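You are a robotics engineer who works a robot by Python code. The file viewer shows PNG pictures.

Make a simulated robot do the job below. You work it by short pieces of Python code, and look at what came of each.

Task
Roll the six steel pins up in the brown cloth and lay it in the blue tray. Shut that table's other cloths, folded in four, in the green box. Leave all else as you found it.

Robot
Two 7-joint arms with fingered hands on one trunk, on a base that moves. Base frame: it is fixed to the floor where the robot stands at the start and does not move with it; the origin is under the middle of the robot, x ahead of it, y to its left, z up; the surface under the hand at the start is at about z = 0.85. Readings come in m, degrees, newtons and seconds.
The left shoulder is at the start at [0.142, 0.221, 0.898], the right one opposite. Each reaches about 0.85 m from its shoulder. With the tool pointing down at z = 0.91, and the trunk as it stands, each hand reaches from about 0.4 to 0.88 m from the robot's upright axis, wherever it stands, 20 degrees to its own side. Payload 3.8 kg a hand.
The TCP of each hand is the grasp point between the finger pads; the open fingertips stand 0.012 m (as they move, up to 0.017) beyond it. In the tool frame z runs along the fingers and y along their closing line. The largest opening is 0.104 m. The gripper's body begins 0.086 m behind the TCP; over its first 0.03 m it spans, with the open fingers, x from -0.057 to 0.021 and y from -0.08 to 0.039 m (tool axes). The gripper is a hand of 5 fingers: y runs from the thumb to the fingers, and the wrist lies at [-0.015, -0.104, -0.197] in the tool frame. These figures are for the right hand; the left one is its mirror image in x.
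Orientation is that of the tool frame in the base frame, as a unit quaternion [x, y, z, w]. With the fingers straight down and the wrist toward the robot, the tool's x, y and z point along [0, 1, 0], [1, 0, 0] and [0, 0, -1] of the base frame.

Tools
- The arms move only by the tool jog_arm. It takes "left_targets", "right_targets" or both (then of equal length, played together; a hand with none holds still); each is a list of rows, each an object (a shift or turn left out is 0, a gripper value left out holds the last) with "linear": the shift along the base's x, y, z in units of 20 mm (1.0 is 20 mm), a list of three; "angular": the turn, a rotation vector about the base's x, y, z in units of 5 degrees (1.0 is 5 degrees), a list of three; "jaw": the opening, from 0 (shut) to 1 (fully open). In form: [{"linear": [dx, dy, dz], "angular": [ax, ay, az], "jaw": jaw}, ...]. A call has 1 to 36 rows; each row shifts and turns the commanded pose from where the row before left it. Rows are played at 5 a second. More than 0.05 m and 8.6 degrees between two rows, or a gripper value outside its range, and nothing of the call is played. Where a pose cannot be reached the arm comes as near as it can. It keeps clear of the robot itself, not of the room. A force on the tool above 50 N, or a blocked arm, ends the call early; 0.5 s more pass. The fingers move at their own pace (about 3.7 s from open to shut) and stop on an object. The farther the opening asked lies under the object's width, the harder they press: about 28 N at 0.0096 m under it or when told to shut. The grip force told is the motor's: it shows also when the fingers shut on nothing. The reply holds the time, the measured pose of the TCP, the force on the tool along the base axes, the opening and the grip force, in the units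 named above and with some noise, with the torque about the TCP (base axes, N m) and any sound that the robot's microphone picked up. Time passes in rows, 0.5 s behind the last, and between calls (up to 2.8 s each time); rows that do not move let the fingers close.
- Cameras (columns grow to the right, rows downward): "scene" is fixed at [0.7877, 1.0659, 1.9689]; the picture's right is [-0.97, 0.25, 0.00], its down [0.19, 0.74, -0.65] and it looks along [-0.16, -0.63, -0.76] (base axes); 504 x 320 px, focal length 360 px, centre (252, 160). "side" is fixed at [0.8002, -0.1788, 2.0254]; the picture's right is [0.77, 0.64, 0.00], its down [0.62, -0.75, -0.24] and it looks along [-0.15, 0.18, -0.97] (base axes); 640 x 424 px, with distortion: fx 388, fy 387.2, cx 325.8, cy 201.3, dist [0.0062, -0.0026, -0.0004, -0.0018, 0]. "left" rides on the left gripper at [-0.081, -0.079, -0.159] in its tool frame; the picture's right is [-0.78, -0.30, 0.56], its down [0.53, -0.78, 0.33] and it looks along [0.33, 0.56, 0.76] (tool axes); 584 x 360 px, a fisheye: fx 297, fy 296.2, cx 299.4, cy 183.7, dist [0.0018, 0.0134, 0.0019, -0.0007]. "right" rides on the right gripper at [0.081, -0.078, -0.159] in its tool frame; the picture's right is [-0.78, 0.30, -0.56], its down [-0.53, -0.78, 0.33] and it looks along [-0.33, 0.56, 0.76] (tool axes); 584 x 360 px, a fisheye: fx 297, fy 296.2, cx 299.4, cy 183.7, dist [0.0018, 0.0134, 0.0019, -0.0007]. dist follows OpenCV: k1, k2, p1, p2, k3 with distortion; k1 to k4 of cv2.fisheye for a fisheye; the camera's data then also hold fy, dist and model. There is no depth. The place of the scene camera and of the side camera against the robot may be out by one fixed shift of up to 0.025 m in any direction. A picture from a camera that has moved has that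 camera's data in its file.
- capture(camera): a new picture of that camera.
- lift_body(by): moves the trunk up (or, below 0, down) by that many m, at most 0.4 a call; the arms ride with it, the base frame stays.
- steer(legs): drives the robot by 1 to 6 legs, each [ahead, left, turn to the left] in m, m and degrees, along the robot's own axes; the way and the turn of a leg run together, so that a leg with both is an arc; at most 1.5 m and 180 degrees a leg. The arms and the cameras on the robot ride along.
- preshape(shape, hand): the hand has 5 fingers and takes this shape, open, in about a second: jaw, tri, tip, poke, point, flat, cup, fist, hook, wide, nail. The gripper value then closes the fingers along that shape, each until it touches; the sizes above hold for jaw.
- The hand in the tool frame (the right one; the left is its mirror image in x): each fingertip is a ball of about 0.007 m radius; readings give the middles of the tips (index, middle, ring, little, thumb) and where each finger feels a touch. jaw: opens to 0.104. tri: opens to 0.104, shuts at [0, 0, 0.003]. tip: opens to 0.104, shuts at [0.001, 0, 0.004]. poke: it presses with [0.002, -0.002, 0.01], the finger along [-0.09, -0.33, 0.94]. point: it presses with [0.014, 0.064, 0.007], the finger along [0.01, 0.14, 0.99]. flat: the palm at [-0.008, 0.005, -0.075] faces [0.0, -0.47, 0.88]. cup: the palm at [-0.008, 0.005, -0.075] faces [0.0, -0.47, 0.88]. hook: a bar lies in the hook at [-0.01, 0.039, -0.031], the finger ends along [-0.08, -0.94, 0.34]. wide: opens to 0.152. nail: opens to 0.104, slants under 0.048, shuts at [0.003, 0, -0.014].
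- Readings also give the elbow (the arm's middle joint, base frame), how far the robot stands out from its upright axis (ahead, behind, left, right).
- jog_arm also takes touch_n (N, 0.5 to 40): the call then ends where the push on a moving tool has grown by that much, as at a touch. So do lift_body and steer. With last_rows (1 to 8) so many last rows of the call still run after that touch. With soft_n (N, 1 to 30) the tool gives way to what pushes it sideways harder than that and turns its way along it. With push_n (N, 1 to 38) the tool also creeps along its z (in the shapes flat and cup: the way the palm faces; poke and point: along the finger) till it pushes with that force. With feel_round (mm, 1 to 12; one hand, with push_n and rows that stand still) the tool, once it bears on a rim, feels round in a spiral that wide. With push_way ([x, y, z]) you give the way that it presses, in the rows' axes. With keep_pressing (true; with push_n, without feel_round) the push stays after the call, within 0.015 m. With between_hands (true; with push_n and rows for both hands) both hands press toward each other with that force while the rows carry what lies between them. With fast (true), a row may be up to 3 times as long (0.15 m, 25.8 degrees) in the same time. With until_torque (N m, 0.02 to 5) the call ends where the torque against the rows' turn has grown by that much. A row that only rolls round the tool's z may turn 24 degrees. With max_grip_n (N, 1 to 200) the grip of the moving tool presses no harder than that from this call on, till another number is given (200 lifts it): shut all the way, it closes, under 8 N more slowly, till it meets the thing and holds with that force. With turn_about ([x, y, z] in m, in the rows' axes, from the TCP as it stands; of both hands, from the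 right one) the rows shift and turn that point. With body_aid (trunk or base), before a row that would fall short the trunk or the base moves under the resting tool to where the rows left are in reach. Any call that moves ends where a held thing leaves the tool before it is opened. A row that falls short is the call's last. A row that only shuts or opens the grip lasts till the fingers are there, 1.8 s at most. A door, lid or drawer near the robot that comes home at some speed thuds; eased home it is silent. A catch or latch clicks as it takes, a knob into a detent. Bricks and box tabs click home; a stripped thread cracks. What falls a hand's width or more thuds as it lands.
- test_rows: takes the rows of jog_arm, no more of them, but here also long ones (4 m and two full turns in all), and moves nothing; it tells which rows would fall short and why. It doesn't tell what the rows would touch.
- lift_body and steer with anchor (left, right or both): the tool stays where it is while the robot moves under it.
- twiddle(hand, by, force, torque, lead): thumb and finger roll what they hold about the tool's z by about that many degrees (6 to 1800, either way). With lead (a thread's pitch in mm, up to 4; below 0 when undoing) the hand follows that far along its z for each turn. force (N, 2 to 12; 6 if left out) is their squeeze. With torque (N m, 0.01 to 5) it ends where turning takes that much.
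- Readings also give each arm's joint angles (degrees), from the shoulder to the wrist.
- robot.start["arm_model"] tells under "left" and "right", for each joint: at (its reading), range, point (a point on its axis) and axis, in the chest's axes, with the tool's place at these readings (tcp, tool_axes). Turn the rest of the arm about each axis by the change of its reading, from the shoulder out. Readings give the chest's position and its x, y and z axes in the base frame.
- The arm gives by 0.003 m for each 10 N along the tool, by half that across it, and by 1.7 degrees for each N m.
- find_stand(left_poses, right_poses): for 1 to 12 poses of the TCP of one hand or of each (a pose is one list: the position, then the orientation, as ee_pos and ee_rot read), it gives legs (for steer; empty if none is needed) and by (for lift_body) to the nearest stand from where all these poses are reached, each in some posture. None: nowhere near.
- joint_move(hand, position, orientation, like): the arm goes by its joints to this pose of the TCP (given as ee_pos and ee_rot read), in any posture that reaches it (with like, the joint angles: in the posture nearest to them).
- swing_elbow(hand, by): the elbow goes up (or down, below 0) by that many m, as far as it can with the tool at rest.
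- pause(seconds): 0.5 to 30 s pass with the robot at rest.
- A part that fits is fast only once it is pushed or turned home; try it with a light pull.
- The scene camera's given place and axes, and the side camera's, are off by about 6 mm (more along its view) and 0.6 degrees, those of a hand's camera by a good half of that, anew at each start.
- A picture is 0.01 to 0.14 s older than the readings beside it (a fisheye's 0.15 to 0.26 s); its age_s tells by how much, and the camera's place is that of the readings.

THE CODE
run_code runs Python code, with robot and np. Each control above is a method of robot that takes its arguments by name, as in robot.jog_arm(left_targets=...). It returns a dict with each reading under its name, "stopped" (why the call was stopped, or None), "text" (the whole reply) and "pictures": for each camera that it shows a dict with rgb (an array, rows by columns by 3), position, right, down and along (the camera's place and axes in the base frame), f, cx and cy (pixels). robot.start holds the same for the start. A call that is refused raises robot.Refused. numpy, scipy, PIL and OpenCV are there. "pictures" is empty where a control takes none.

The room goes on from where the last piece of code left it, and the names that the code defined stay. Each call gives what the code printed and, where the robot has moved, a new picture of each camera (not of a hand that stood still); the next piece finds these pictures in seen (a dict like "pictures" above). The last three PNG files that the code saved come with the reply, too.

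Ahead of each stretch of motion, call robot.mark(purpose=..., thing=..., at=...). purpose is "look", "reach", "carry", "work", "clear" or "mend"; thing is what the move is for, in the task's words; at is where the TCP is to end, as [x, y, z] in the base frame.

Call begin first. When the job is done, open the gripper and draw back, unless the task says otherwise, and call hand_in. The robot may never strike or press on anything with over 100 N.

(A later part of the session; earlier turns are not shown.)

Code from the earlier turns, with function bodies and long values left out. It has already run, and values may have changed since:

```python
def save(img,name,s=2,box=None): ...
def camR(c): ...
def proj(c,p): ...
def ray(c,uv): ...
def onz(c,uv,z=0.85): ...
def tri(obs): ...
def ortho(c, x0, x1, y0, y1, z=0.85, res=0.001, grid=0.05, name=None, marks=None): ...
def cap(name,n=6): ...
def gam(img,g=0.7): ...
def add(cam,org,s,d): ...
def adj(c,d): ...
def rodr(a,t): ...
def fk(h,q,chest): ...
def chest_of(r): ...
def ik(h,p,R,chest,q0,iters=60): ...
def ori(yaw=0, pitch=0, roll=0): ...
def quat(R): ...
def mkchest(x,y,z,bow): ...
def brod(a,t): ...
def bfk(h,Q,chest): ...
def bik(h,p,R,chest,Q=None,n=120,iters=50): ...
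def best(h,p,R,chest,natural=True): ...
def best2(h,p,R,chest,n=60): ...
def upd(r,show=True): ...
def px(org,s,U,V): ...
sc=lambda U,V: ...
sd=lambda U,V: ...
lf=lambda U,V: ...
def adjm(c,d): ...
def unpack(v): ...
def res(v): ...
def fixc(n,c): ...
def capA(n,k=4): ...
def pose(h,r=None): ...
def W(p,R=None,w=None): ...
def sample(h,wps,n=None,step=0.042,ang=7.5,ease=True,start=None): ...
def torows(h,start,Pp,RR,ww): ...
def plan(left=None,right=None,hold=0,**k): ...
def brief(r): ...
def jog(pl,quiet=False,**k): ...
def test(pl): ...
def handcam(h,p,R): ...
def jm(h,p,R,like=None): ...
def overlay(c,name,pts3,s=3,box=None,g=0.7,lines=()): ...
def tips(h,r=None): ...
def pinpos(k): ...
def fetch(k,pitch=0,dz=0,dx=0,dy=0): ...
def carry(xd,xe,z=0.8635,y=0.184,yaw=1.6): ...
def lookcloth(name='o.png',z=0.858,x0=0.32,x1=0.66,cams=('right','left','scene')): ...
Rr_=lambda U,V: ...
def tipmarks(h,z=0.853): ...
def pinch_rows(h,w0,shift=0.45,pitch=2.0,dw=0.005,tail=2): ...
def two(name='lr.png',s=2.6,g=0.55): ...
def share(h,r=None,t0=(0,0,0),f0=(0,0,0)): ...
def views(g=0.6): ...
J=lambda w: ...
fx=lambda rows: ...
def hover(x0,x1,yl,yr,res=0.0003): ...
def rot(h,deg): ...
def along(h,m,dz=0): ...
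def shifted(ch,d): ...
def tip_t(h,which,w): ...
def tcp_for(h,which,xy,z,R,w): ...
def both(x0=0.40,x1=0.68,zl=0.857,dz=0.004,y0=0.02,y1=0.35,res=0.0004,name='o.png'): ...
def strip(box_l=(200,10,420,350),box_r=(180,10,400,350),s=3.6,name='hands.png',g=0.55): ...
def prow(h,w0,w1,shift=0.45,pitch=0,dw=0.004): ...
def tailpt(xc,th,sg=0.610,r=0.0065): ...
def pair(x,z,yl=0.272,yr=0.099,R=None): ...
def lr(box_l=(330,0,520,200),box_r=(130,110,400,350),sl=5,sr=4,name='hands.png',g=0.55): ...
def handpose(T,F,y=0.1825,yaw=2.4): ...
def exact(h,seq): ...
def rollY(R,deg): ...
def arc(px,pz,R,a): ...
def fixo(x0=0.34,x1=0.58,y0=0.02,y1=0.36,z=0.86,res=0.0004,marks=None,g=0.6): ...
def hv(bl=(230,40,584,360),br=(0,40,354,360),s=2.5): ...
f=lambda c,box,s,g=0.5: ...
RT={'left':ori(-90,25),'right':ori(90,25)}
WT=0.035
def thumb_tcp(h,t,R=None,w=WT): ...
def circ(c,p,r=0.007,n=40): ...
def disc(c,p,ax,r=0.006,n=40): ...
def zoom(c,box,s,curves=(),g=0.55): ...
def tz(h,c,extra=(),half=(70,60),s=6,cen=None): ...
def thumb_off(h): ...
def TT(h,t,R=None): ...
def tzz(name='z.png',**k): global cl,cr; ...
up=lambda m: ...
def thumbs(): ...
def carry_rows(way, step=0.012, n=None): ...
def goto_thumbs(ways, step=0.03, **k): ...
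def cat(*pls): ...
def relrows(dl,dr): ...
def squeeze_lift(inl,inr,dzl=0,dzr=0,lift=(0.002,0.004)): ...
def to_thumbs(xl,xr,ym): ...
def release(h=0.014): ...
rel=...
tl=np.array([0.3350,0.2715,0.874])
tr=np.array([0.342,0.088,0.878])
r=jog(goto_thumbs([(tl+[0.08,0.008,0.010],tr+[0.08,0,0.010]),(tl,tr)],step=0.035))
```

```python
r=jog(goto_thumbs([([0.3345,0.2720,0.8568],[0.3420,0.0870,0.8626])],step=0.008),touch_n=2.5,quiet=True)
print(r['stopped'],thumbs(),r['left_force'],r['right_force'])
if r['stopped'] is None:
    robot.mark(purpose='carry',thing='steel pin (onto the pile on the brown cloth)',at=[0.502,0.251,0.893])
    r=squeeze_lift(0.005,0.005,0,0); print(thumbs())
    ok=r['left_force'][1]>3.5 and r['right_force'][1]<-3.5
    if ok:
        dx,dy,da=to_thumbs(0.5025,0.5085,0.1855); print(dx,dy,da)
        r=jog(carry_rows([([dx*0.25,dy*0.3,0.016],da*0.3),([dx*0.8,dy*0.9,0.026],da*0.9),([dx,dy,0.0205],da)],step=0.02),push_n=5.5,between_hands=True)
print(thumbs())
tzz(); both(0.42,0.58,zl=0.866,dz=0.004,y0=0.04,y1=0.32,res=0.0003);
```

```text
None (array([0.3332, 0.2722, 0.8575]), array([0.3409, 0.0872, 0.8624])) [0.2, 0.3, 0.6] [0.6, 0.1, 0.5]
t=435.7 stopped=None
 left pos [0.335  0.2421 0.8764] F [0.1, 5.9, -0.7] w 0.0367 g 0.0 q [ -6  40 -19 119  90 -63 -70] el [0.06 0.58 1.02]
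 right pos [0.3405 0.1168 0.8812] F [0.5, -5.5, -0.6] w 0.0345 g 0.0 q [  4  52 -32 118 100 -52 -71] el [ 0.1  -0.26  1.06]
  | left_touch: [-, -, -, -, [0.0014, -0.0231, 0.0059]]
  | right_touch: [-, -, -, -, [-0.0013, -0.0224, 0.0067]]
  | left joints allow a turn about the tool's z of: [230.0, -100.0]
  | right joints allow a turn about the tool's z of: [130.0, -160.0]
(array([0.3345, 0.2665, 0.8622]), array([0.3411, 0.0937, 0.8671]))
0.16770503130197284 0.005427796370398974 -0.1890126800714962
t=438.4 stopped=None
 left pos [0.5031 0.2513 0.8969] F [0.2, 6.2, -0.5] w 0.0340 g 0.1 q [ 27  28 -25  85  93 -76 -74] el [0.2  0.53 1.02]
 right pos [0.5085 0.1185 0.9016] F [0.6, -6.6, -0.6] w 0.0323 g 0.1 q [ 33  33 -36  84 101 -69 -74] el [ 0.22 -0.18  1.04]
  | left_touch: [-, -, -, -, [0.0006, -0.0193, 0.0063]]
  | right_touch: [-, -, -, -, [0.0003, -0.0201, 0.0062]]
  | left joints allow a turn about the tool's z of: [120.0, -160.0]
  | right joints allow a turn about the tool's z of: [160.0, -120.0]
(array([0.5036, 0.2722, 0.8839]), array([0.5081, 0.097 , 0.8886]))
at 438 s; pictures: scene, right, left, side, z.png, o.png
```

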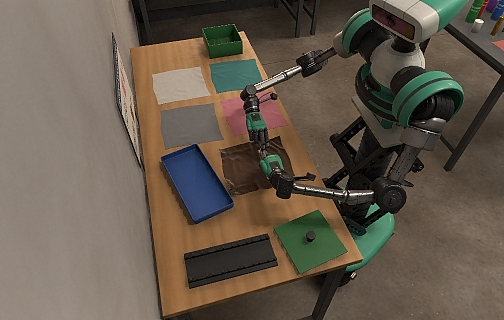

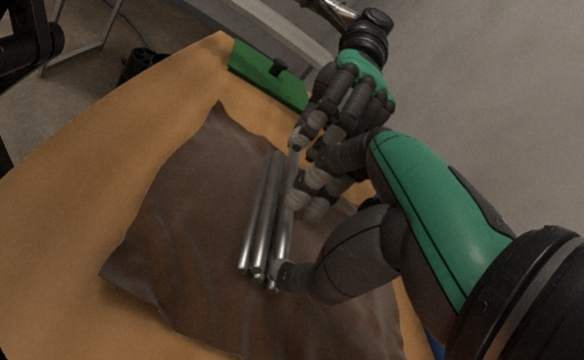

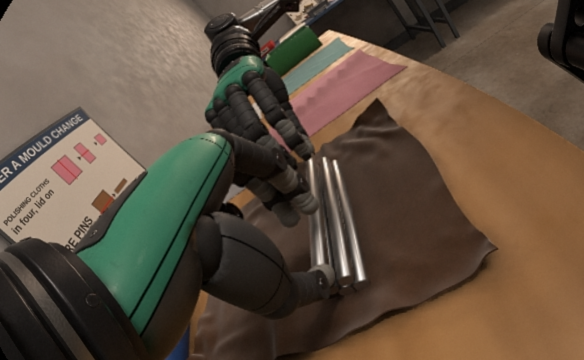

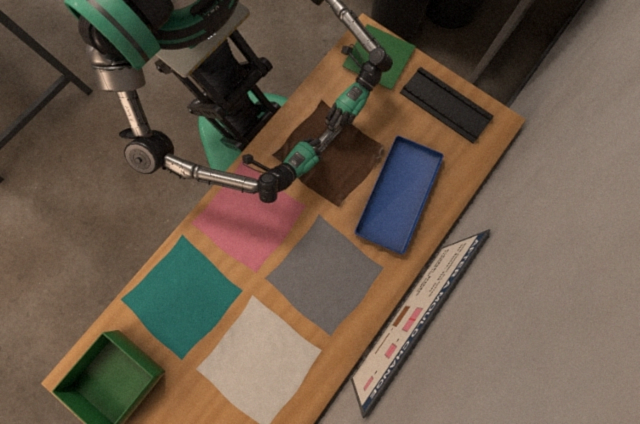

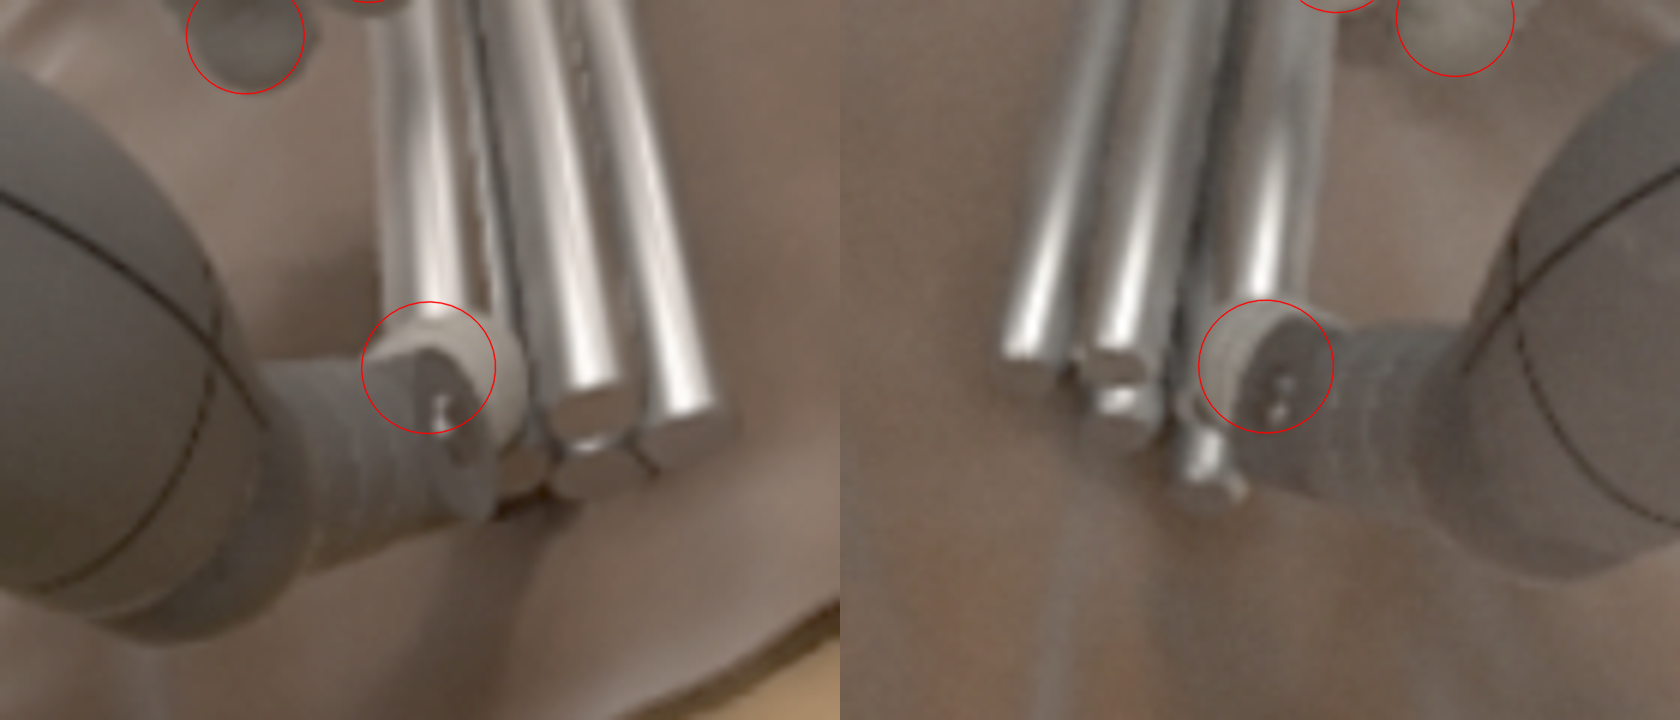

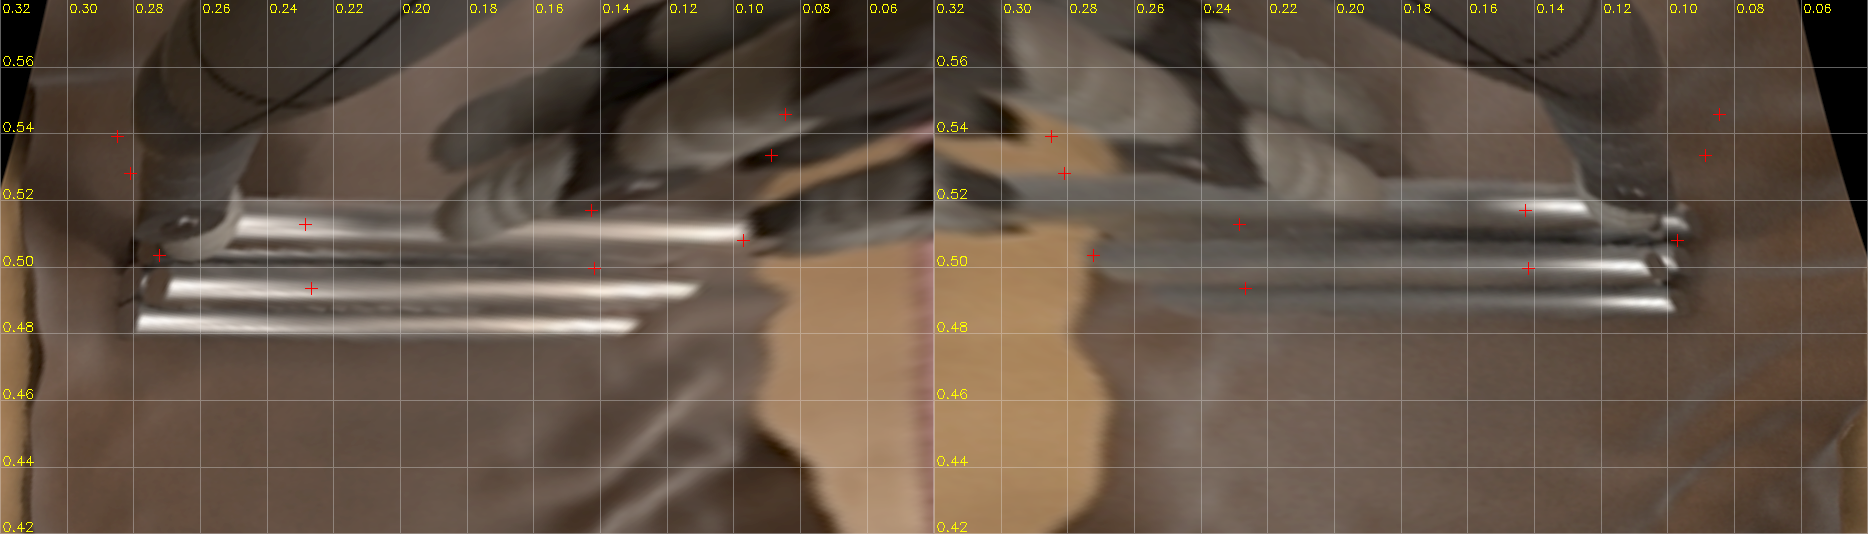

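```python
r=jog(relrows([[-0.0014,0,-0.0022],[-0.0004,0,-0.0016],[0,0,-0.001],[0,0,0]],[[-0.0005,0,-0.002],[0,0,-0.0015],[0,0,-0.001],[0,0,0]]),push_n=4.5,between_hands=True)
print(thumbs()); tzz()
```

```text
t=439.8 stopped=None
 left pos [0.501  0.2515 0.8918] F [-0.3, 4.9, -0.1] w 0.0334 g 0.0 q [ 27  28 -25  85  93 -76 -74] el [0.2  0.53 1.02]
 right pos [0.5084 0.1181 0.897 ] F [0.5, -4.5, -0.3] w 0.0352 g 0.1 q [ 33  32 -36  83 101 -69 -75] el [ 0.22 -0.18  1.04]
  | left_touch: [-, -, -, -, [0.0, -0.0188, 0.0064]]
  | right_touch: [-, -, -, -, [0.0003, -0.0197, 0.005]]
  | left joints allow a turn about the tool's z of: [120.0, -160.0]
  | right joints allow a turn about the tool's z of: [160.0, -120.0]
(array([0.5015, 0.2724, 0.8788]), array([0.5083, 0.097 , 0.8848]))
at 440 s; pictures: scene, right, left, side, z.png
```

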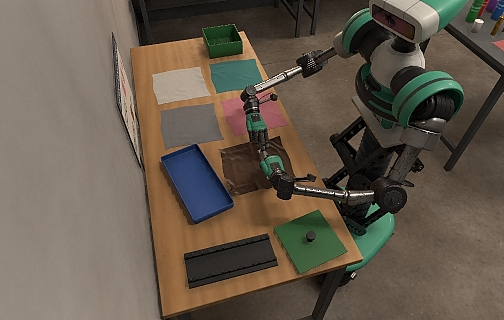

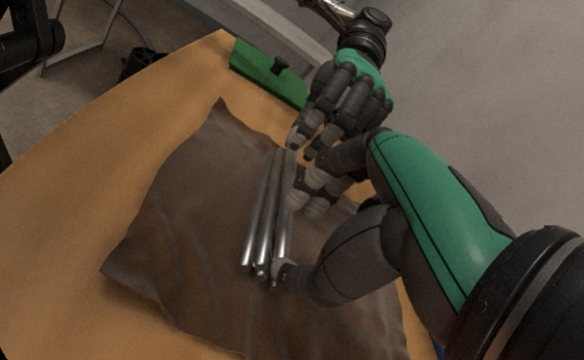

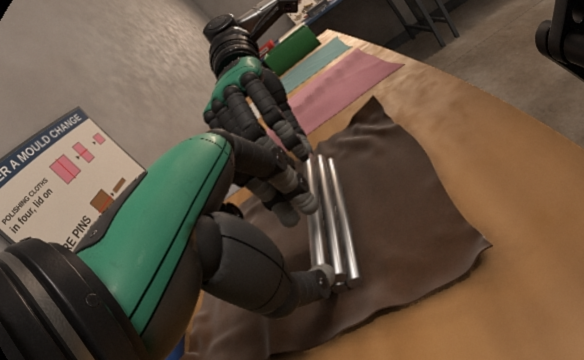

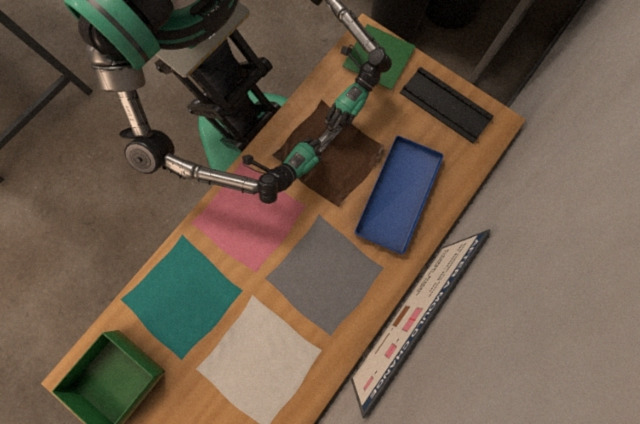

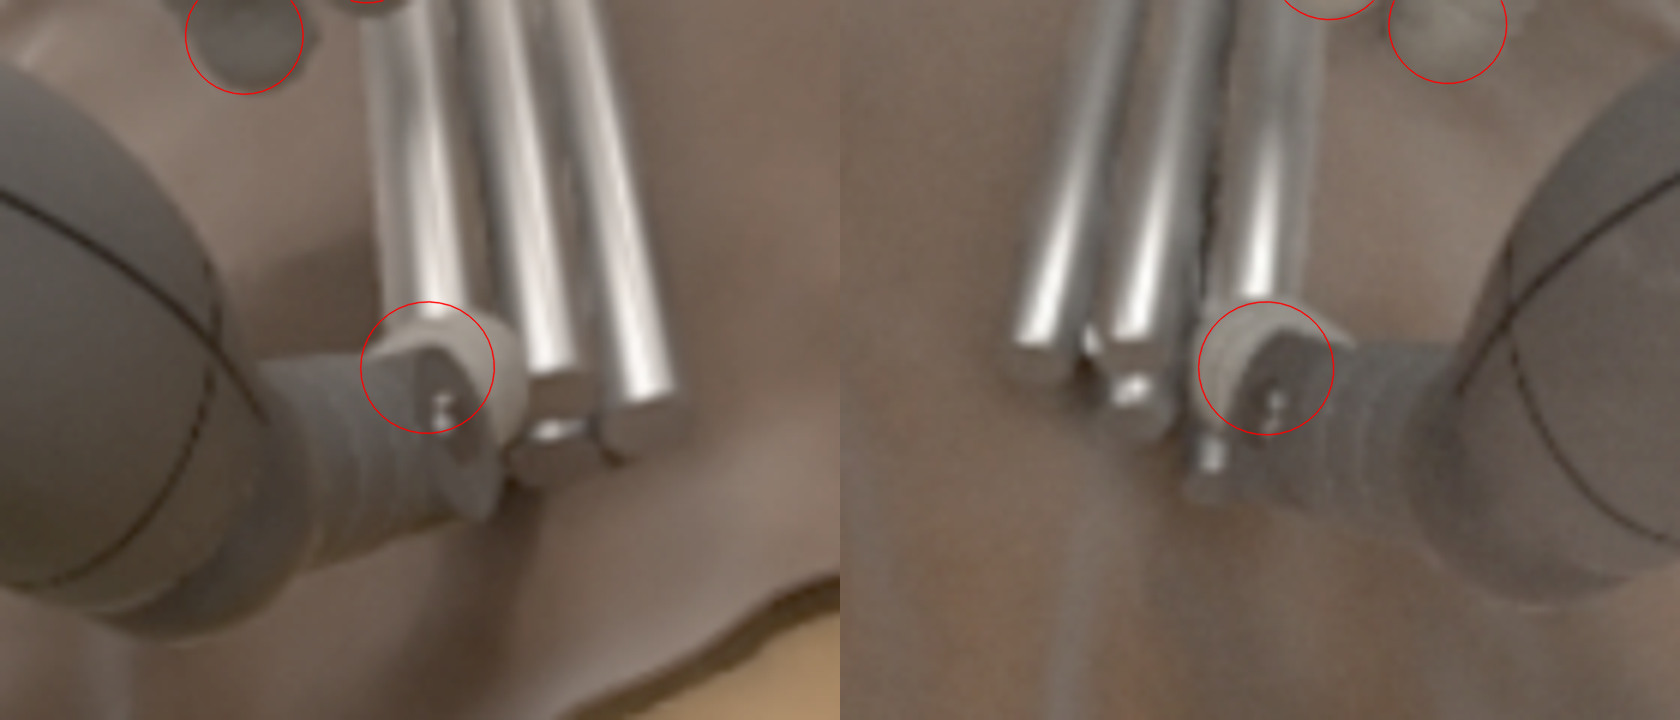

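```python
robot.mark(purpose='clear',thing='steel pin',at=[0.501,0.263,0.905])
r=jog(rel,quiet=True)
robot.mark(purpose='reach',thing='brown cloth (near corners)',at=[0.412,0.266,0.885])
RL=ori(-90,0.8); RR=ori(90,0.8)
pl=plan(left=[W([0.46,0.266,0.908],ori(-90,16),0.04),W([0.412,0.266,0.885],RL)],right=[W([0.468,0.10,0.912],ori(90,16),0.04),W([0.421,0.092,0.889],RR)],step=0.03)
r=jog(pl)
print(tips('left'),tips('right'))
both(0.38,0.56,zl=0.851,dz=0.004,y0=0.02,y1=0.34,res=0.00035); hv((170,100,480,360),(104,100,414,360),3); fixo(0.36,0.72,0.0,0.36,0.856,0.0005);
```

```text
t=443.1 stopped=None
 left pos [0.412  0.2664 0.8853] F [0.4, -0.4, 0.1] w 0.0398 g 0.1 q [ 22  39 -34 112  72 -77 -49] el [0.17 0.57 1.03]
 right pos [0.4212 0.0921 0.8892] F [0.2, 0.2, -0.1] w 0.0399 g 0.1 q [ 31  45 -44 111  79 -70 -48] el [ 0.19 -0.23  1.06]
  | left joints allow a turn about the tool's z of: [160.0, -150.0]
  | right joints allow a turn about the tool's z of: [150.0, -160.0]
[[0.4022 0.2395 0.8816]
 [0.4209 0.2387 0.8816]
 [0.4369 0.2747 0.9402]
 [0.4479 0.2762 0.9468]
 [0.4123 0.2947 0.882 ]] [[0.4125 0.1186 0.8852]
 [0.4303 0.1193 0.8856]
 [0.446  0.0843 0.9447]
 [0.4583 0.0825 0.951 ]
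 [0.421  0.0642 0.8858]]
at 443 s; pictures: scene, right, left, side, o.png, hands.png, fo.png
```

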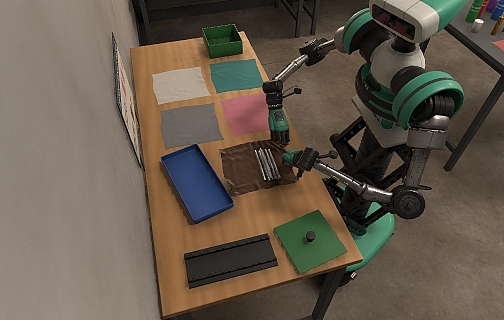

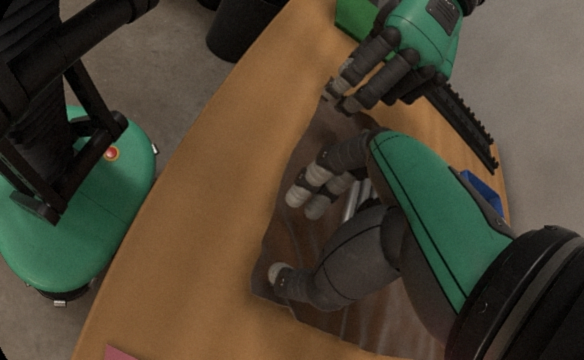

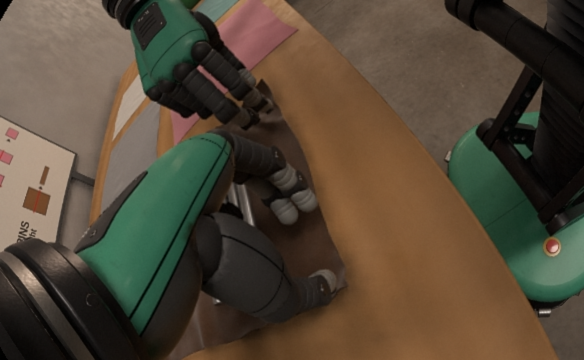

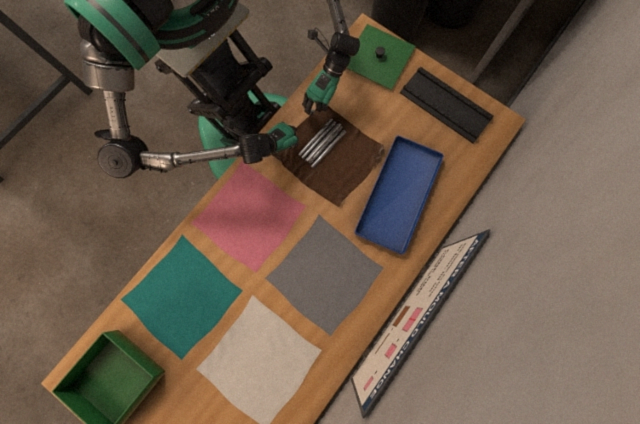

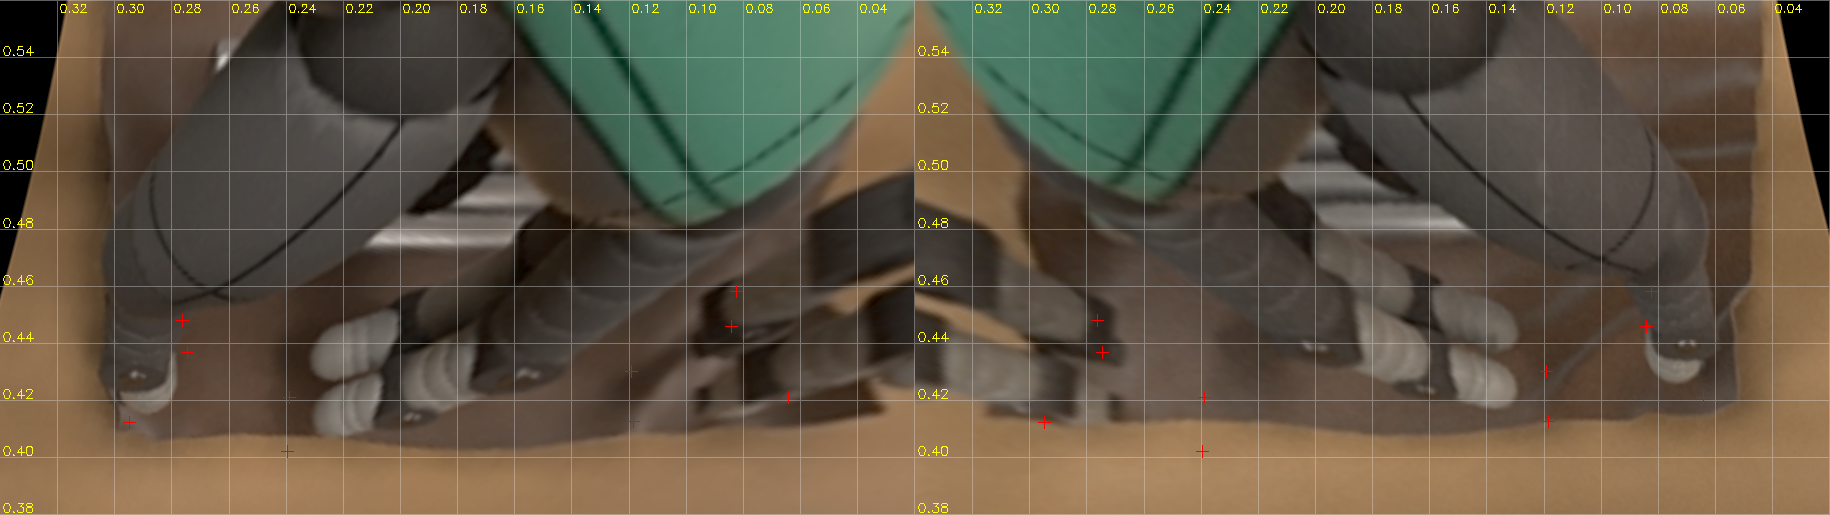

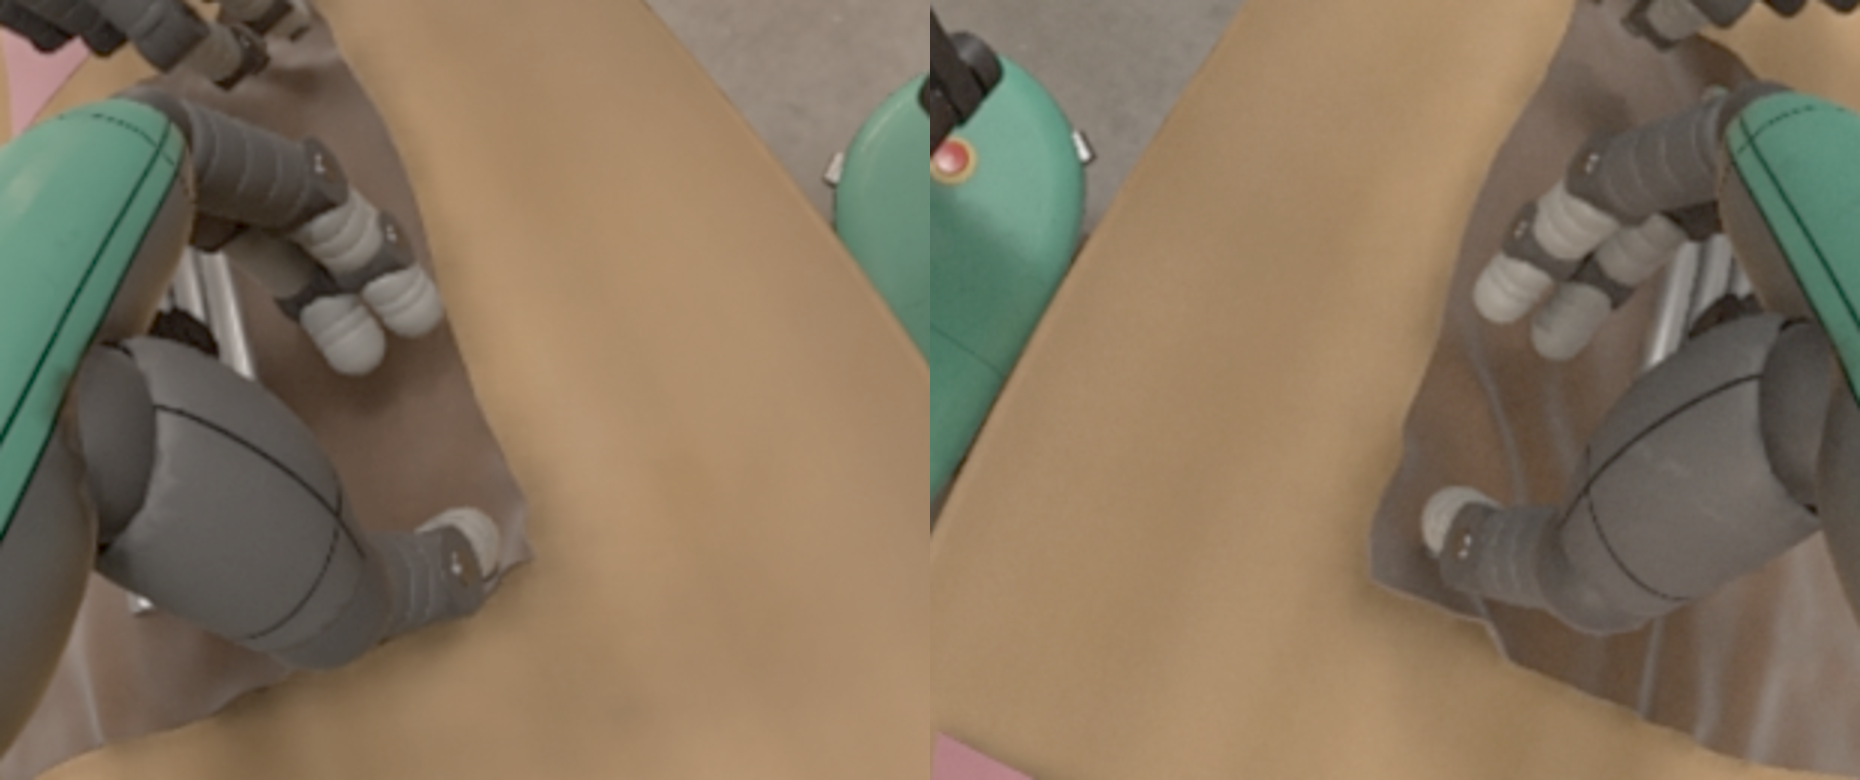

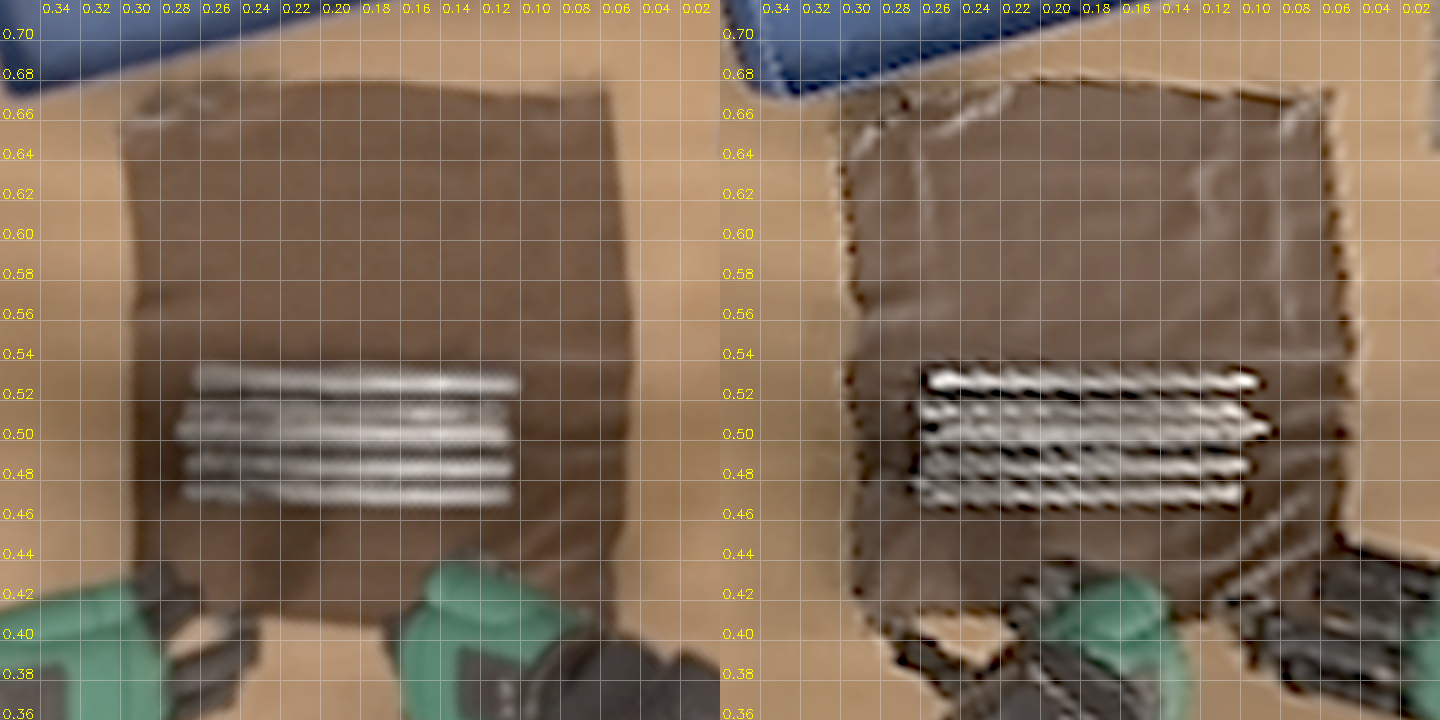

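```python
robot.mark(purpose='mend',thing='steel pin (rear one onto the pile)',at=[0.47,0.26,0.895])
tl=np.array([0.468,0.283,0.880]); tr=np.array([0.476,0.090,0.884])
pl=plan(left=[W(TT('left',tl),RT['left'],WT)],right=[W(TT('right',tr),RT['right'],WT)],step=0.025)
r=jog(pl)
print(thumbs())
tzz(half=(70,70)); both(0.42,0.58,zl=0.856,dz=0.004,y0=0.04,y1=0.32,res=0.0003); fixo(0.42,0.60,0.04,0.32,0.858,0.0003);
```

```text
t=444.7 stopped=None
 left pos [0.4678 0.2608 0.8934] F [-0.2, -0.1, 0.3] w 0.0358 g 0.0 q [ 20  32 -24  94  94 -74 -73] el [0.17 0.55 1.01]
 right pos [0.4749 0.1116 0.8962] F [0.4, 0.2, 0.2] w 0.0349 g 0.1 q [ 28  37 -35  92 101 -67 -73] el [ 0.19 -0.2   1.04]
  | left joints allow a turn about the tool's z of: [130.0, -160.0]
  | right joints allow a turn about the tool's z of: [160.0, -130.0]
(array([0.4678, 0.2837, 0.8809]), array([0.4743, 0.0894, 0.884 ]))
at 445 s; pictures: scene, right, left, side, z.png, o.png, fo.png
```

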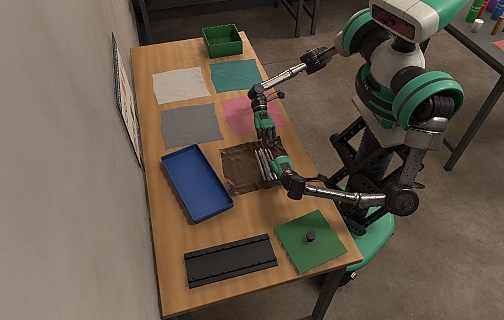

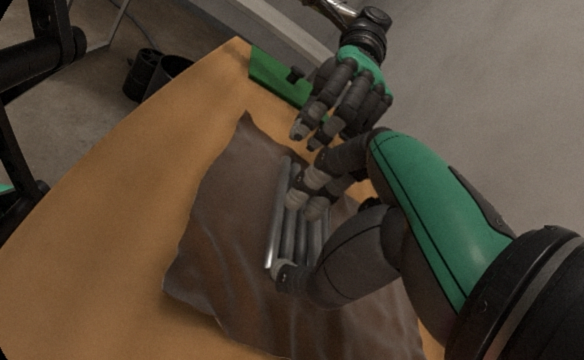

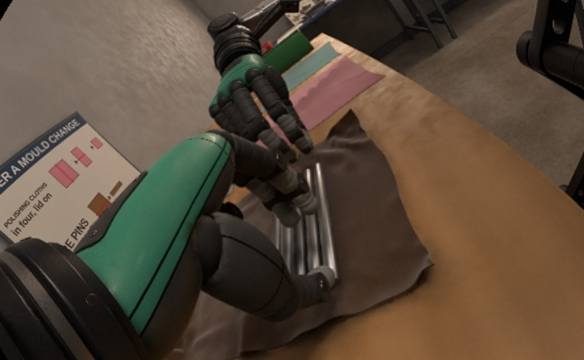

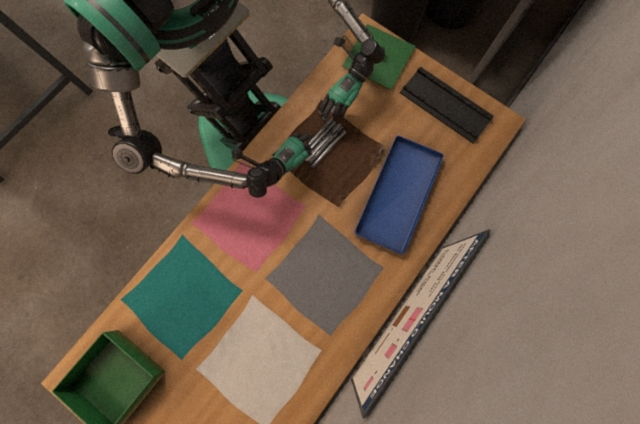

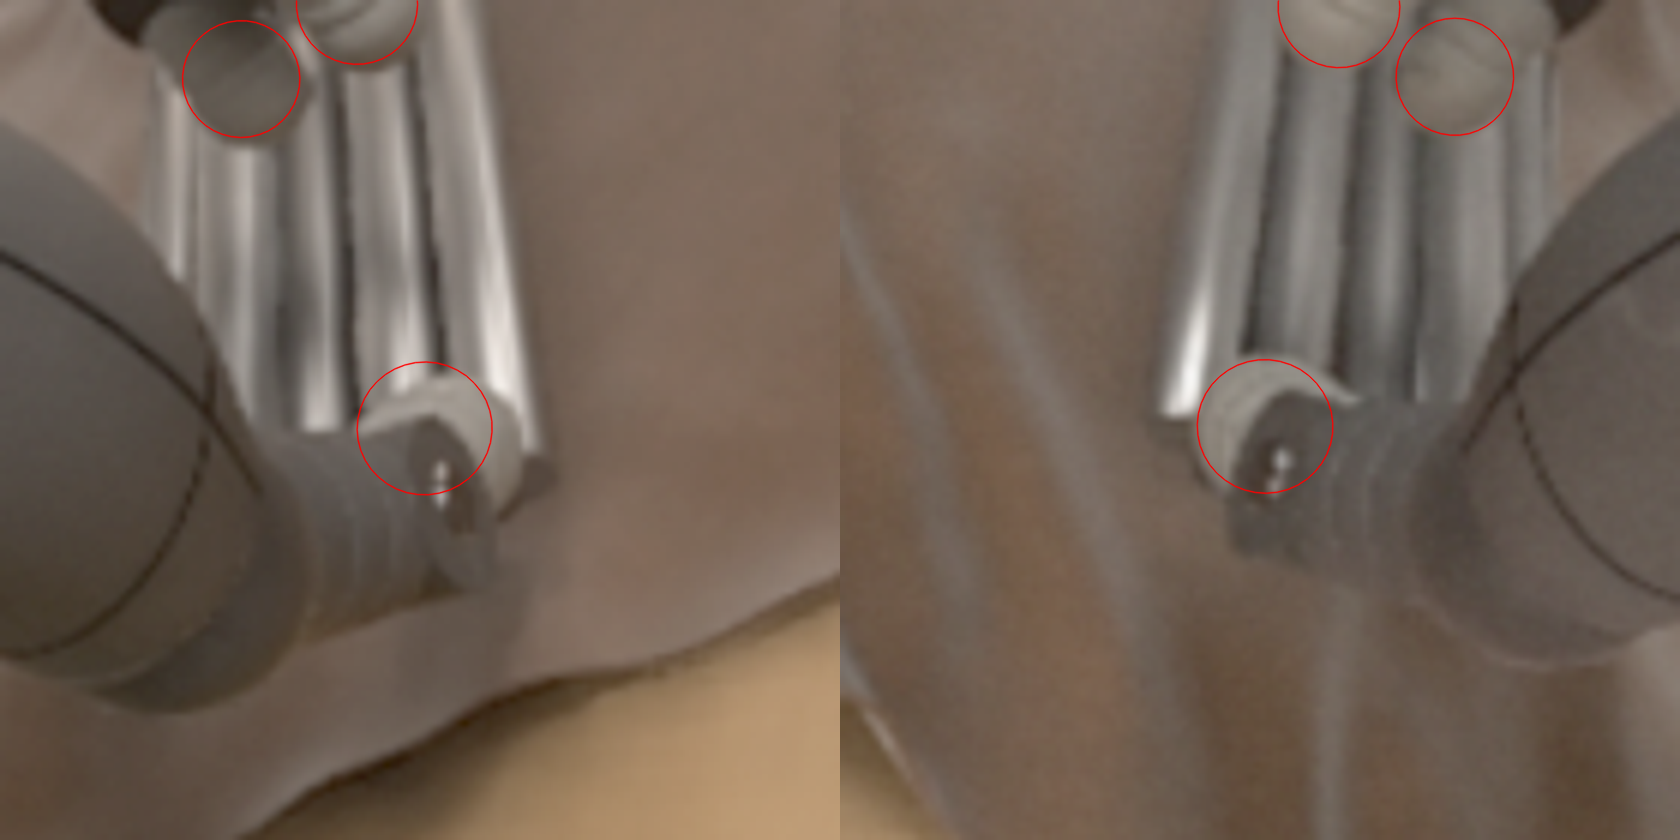

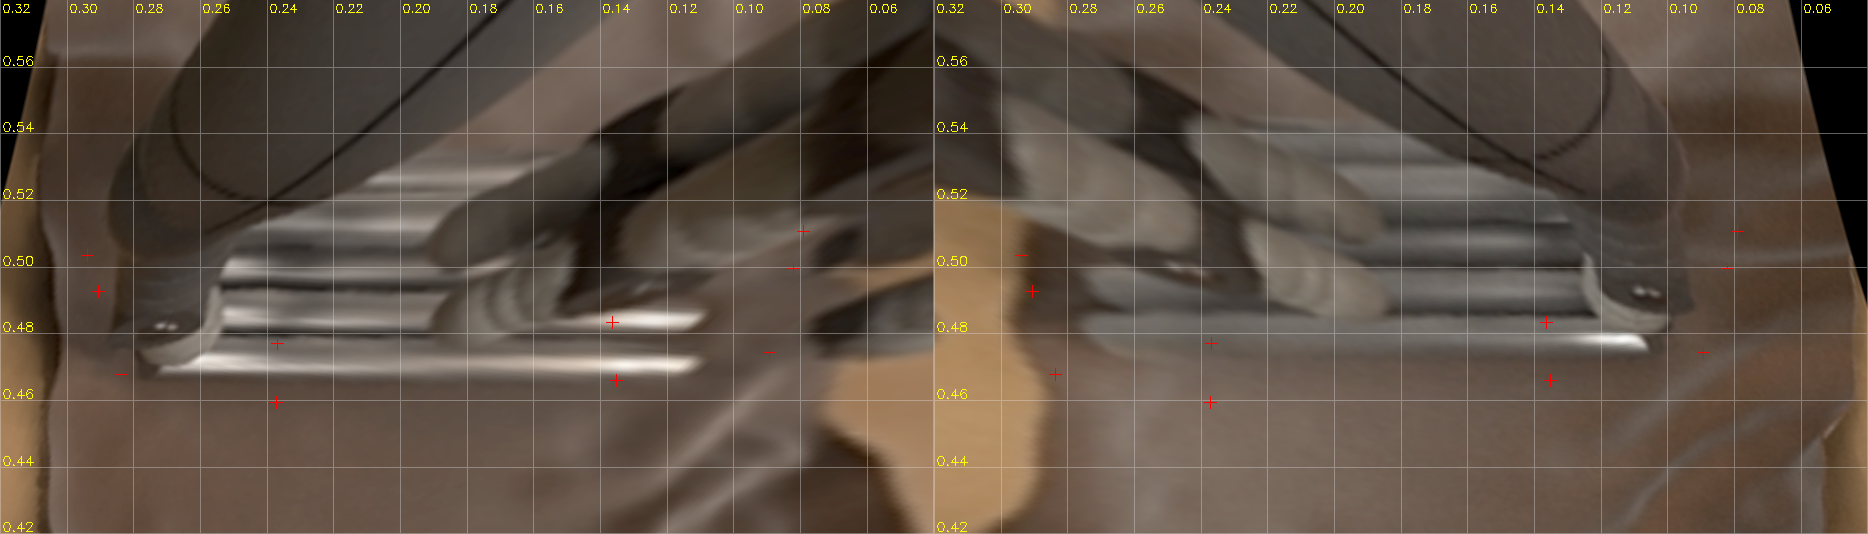

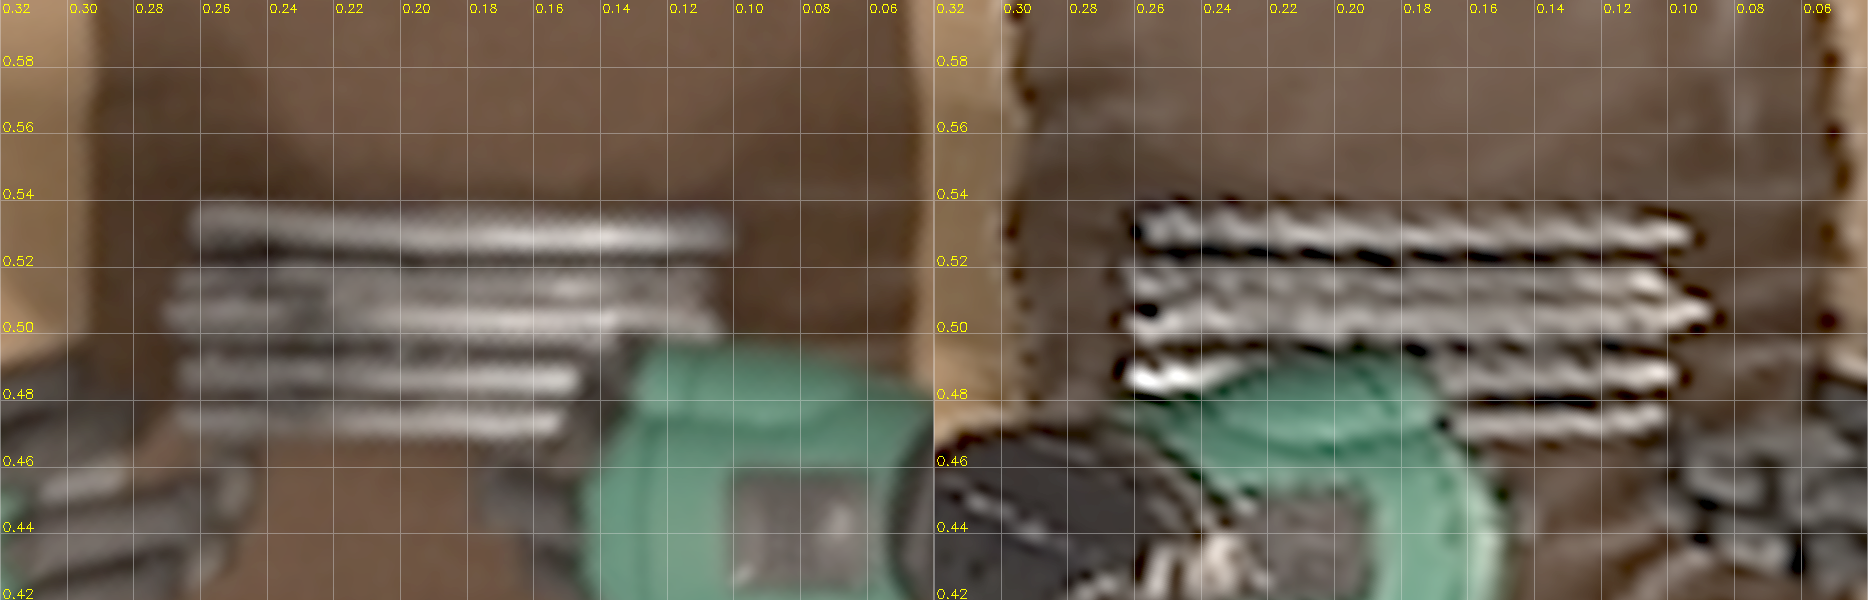

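```python
r=jog(goto_thumbs([([0.4715,0.2845,0.866],[0.478,0.0945,0.871]),([0.4720,0.2840,0.8578],[0.4785,0.0950,0.8636])],step=0.008),touch_n=2.5,quiet=True)
print(r['stopped'],thumbs(),r['left_force'],r['right_force'])
tzz()
```

```text
None (array([0.472 , 0.2851, 0.8586]), array([0.4765, 0.094 , 0.8645])) [0.0, 0.2, 0.4] [0.4, 0.2, -0.1]
at 446 s; pictures: scene, right, left, side, z.png
```

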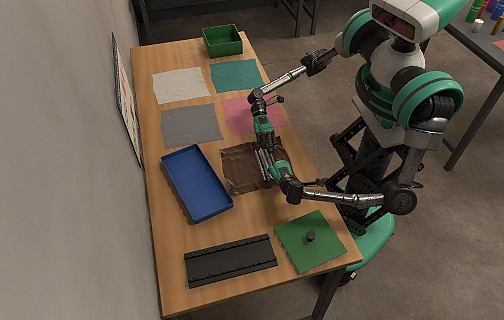

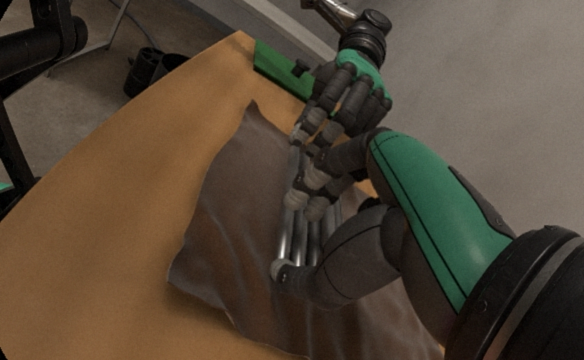

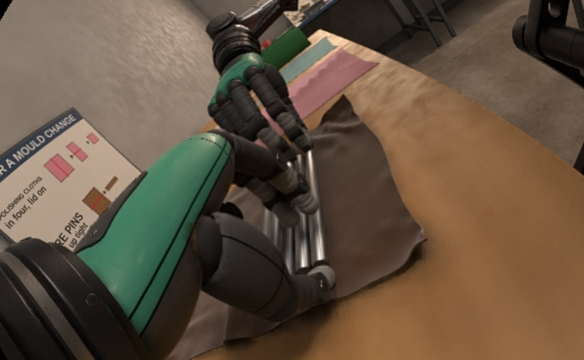

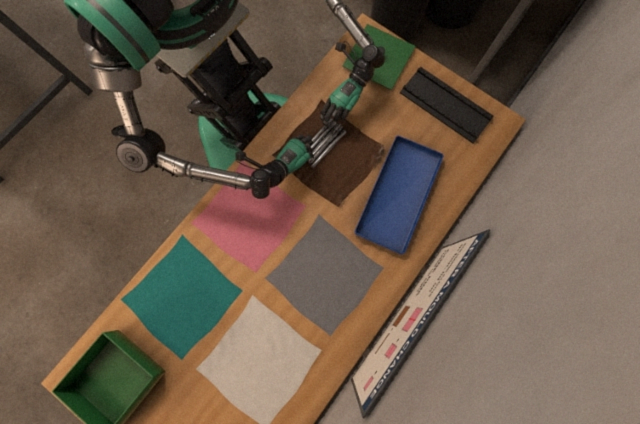

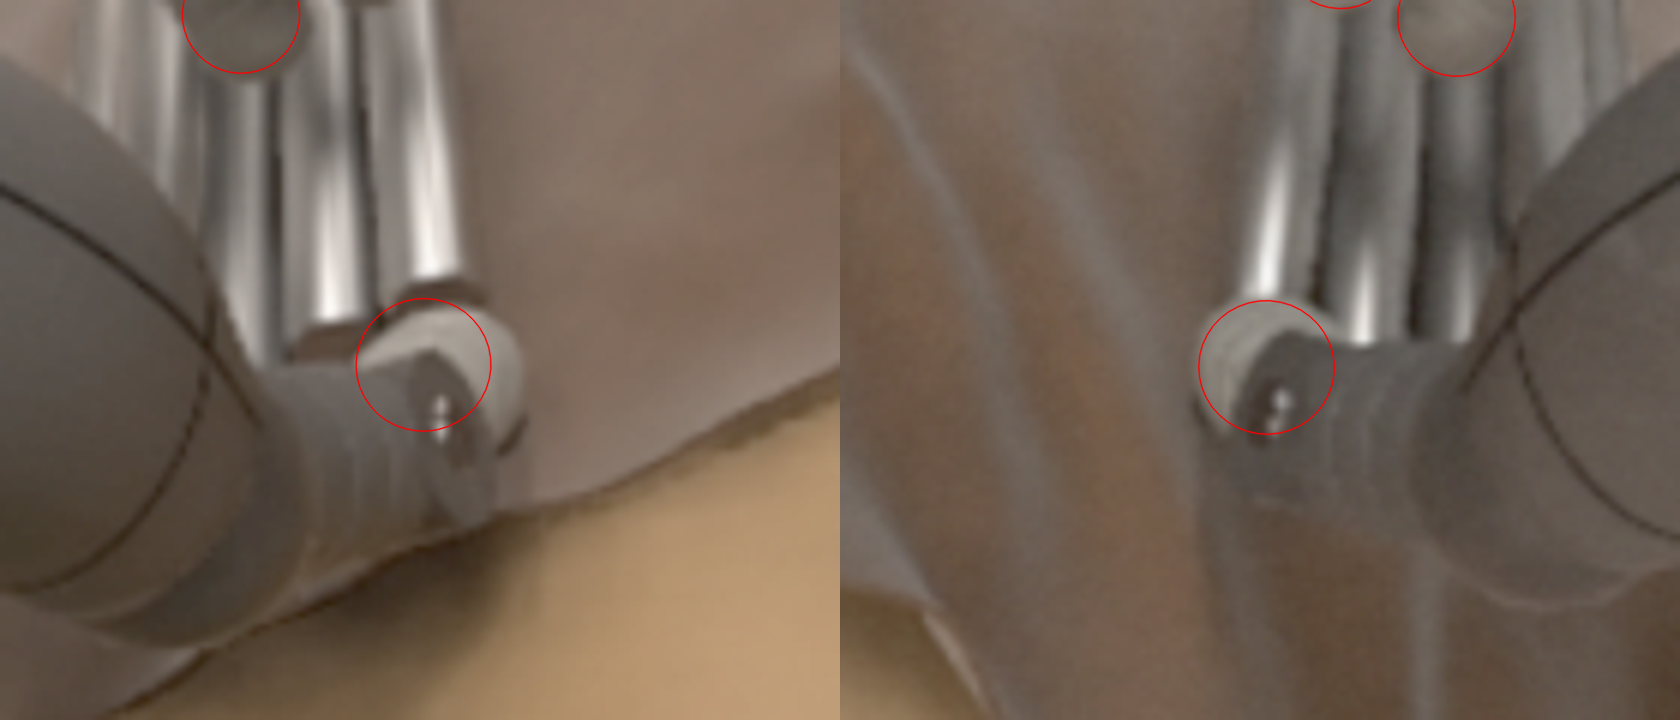

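```python
robot.mark(purpose='carry',thing='steel pin (onto the pile on the brown cloth)',at=[0.497,0.254,0.882])
r=squeeze_lift(0.007,0.004,-0.0003,-0.0005,lift=(0.0008,)); print(thumbs())
ok=r['left_force'][1]>3.5 and r['right_force'][1]<-3.5
if ok:
    d=[[0.0015,0,0],[0.002,0,0],[0.0015,0,0],[0.001,0,0],[0.0005,0,0]]
    r=jog(relrows(d,d),push_n=6,between_hands=True)
print(thumbs())
tzz(); both(0.42,0.58,zl=0.856,dz=0.004,y0=0.04,y1=0.32,res=0.0003); fixo(0.42,0.60,0.04,0.32,0.858,0.0003);
```

```text
t=448.3 stopped=None
 left pos [0.4726 0.2512 0.8723] F [0.1, 7.8, 0.5] w 0.0343 g 0.0 q [ 21  30 -26  89  93 -73 -75] el [0.18 0.54 1.01]
 right pos [0.4777 0.1246 0.878 ] F [0.0, -7.3, 3.1] w 0.0325 g 0.0 q [ 28  34 -36  89 100 -66 -75] el [ 0.19 -0.19  1.03]
  | left_touch: [-, -, -, -, [0.0002, -0.0223, 0.0061]]
  | right_touch: [-, -, -, -, [0.0001, -0.0233, 0.0061]]
  | left joints allow a turn about the tool's z of: [120.0, -160.0]
  | right joints allow a turn about the tool's z of: [170.0, -120.0]
(array([0.473 , 0.2755, 0.8566]), array([0.4775, 0.1011, 0.8623]))
t=449.8 stopped=None
 left pos [0.4789 0.2529 0.8717] F [-0.2, 7.6, -0.6] w 0.0342 g 0.0 q [ 22  29 -26  88  93 -74 -76] el [0.18 0.53 1.01]
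 right pos [0.4833 0.1226 0.8766] F [0.3, -7.0, 0.4] w 0.0349 g 0.0 q [ 28  34 -36  87 100 -67 -75] el [ 0.2  -0.19  1.03]
  | left_touch: [-, -, -, -, [0.0006, -0.0213, 0.0056]]
  | right_touch: [-, -, -, -, [0.0, -0.021, 0.0045]]
  | left joints allow a turn about the tool's z of: [120.0, -160.0]
  | right joints allow a turn about the tool's z of: [170.0, -120.0]
(array([0.4789, 0.2753, 0.858 ]), array([0.4838, 0.1   , 0.8626]))
at 450 s; pictures: scene, right, left, side, z.png, o.png, fo.png
```

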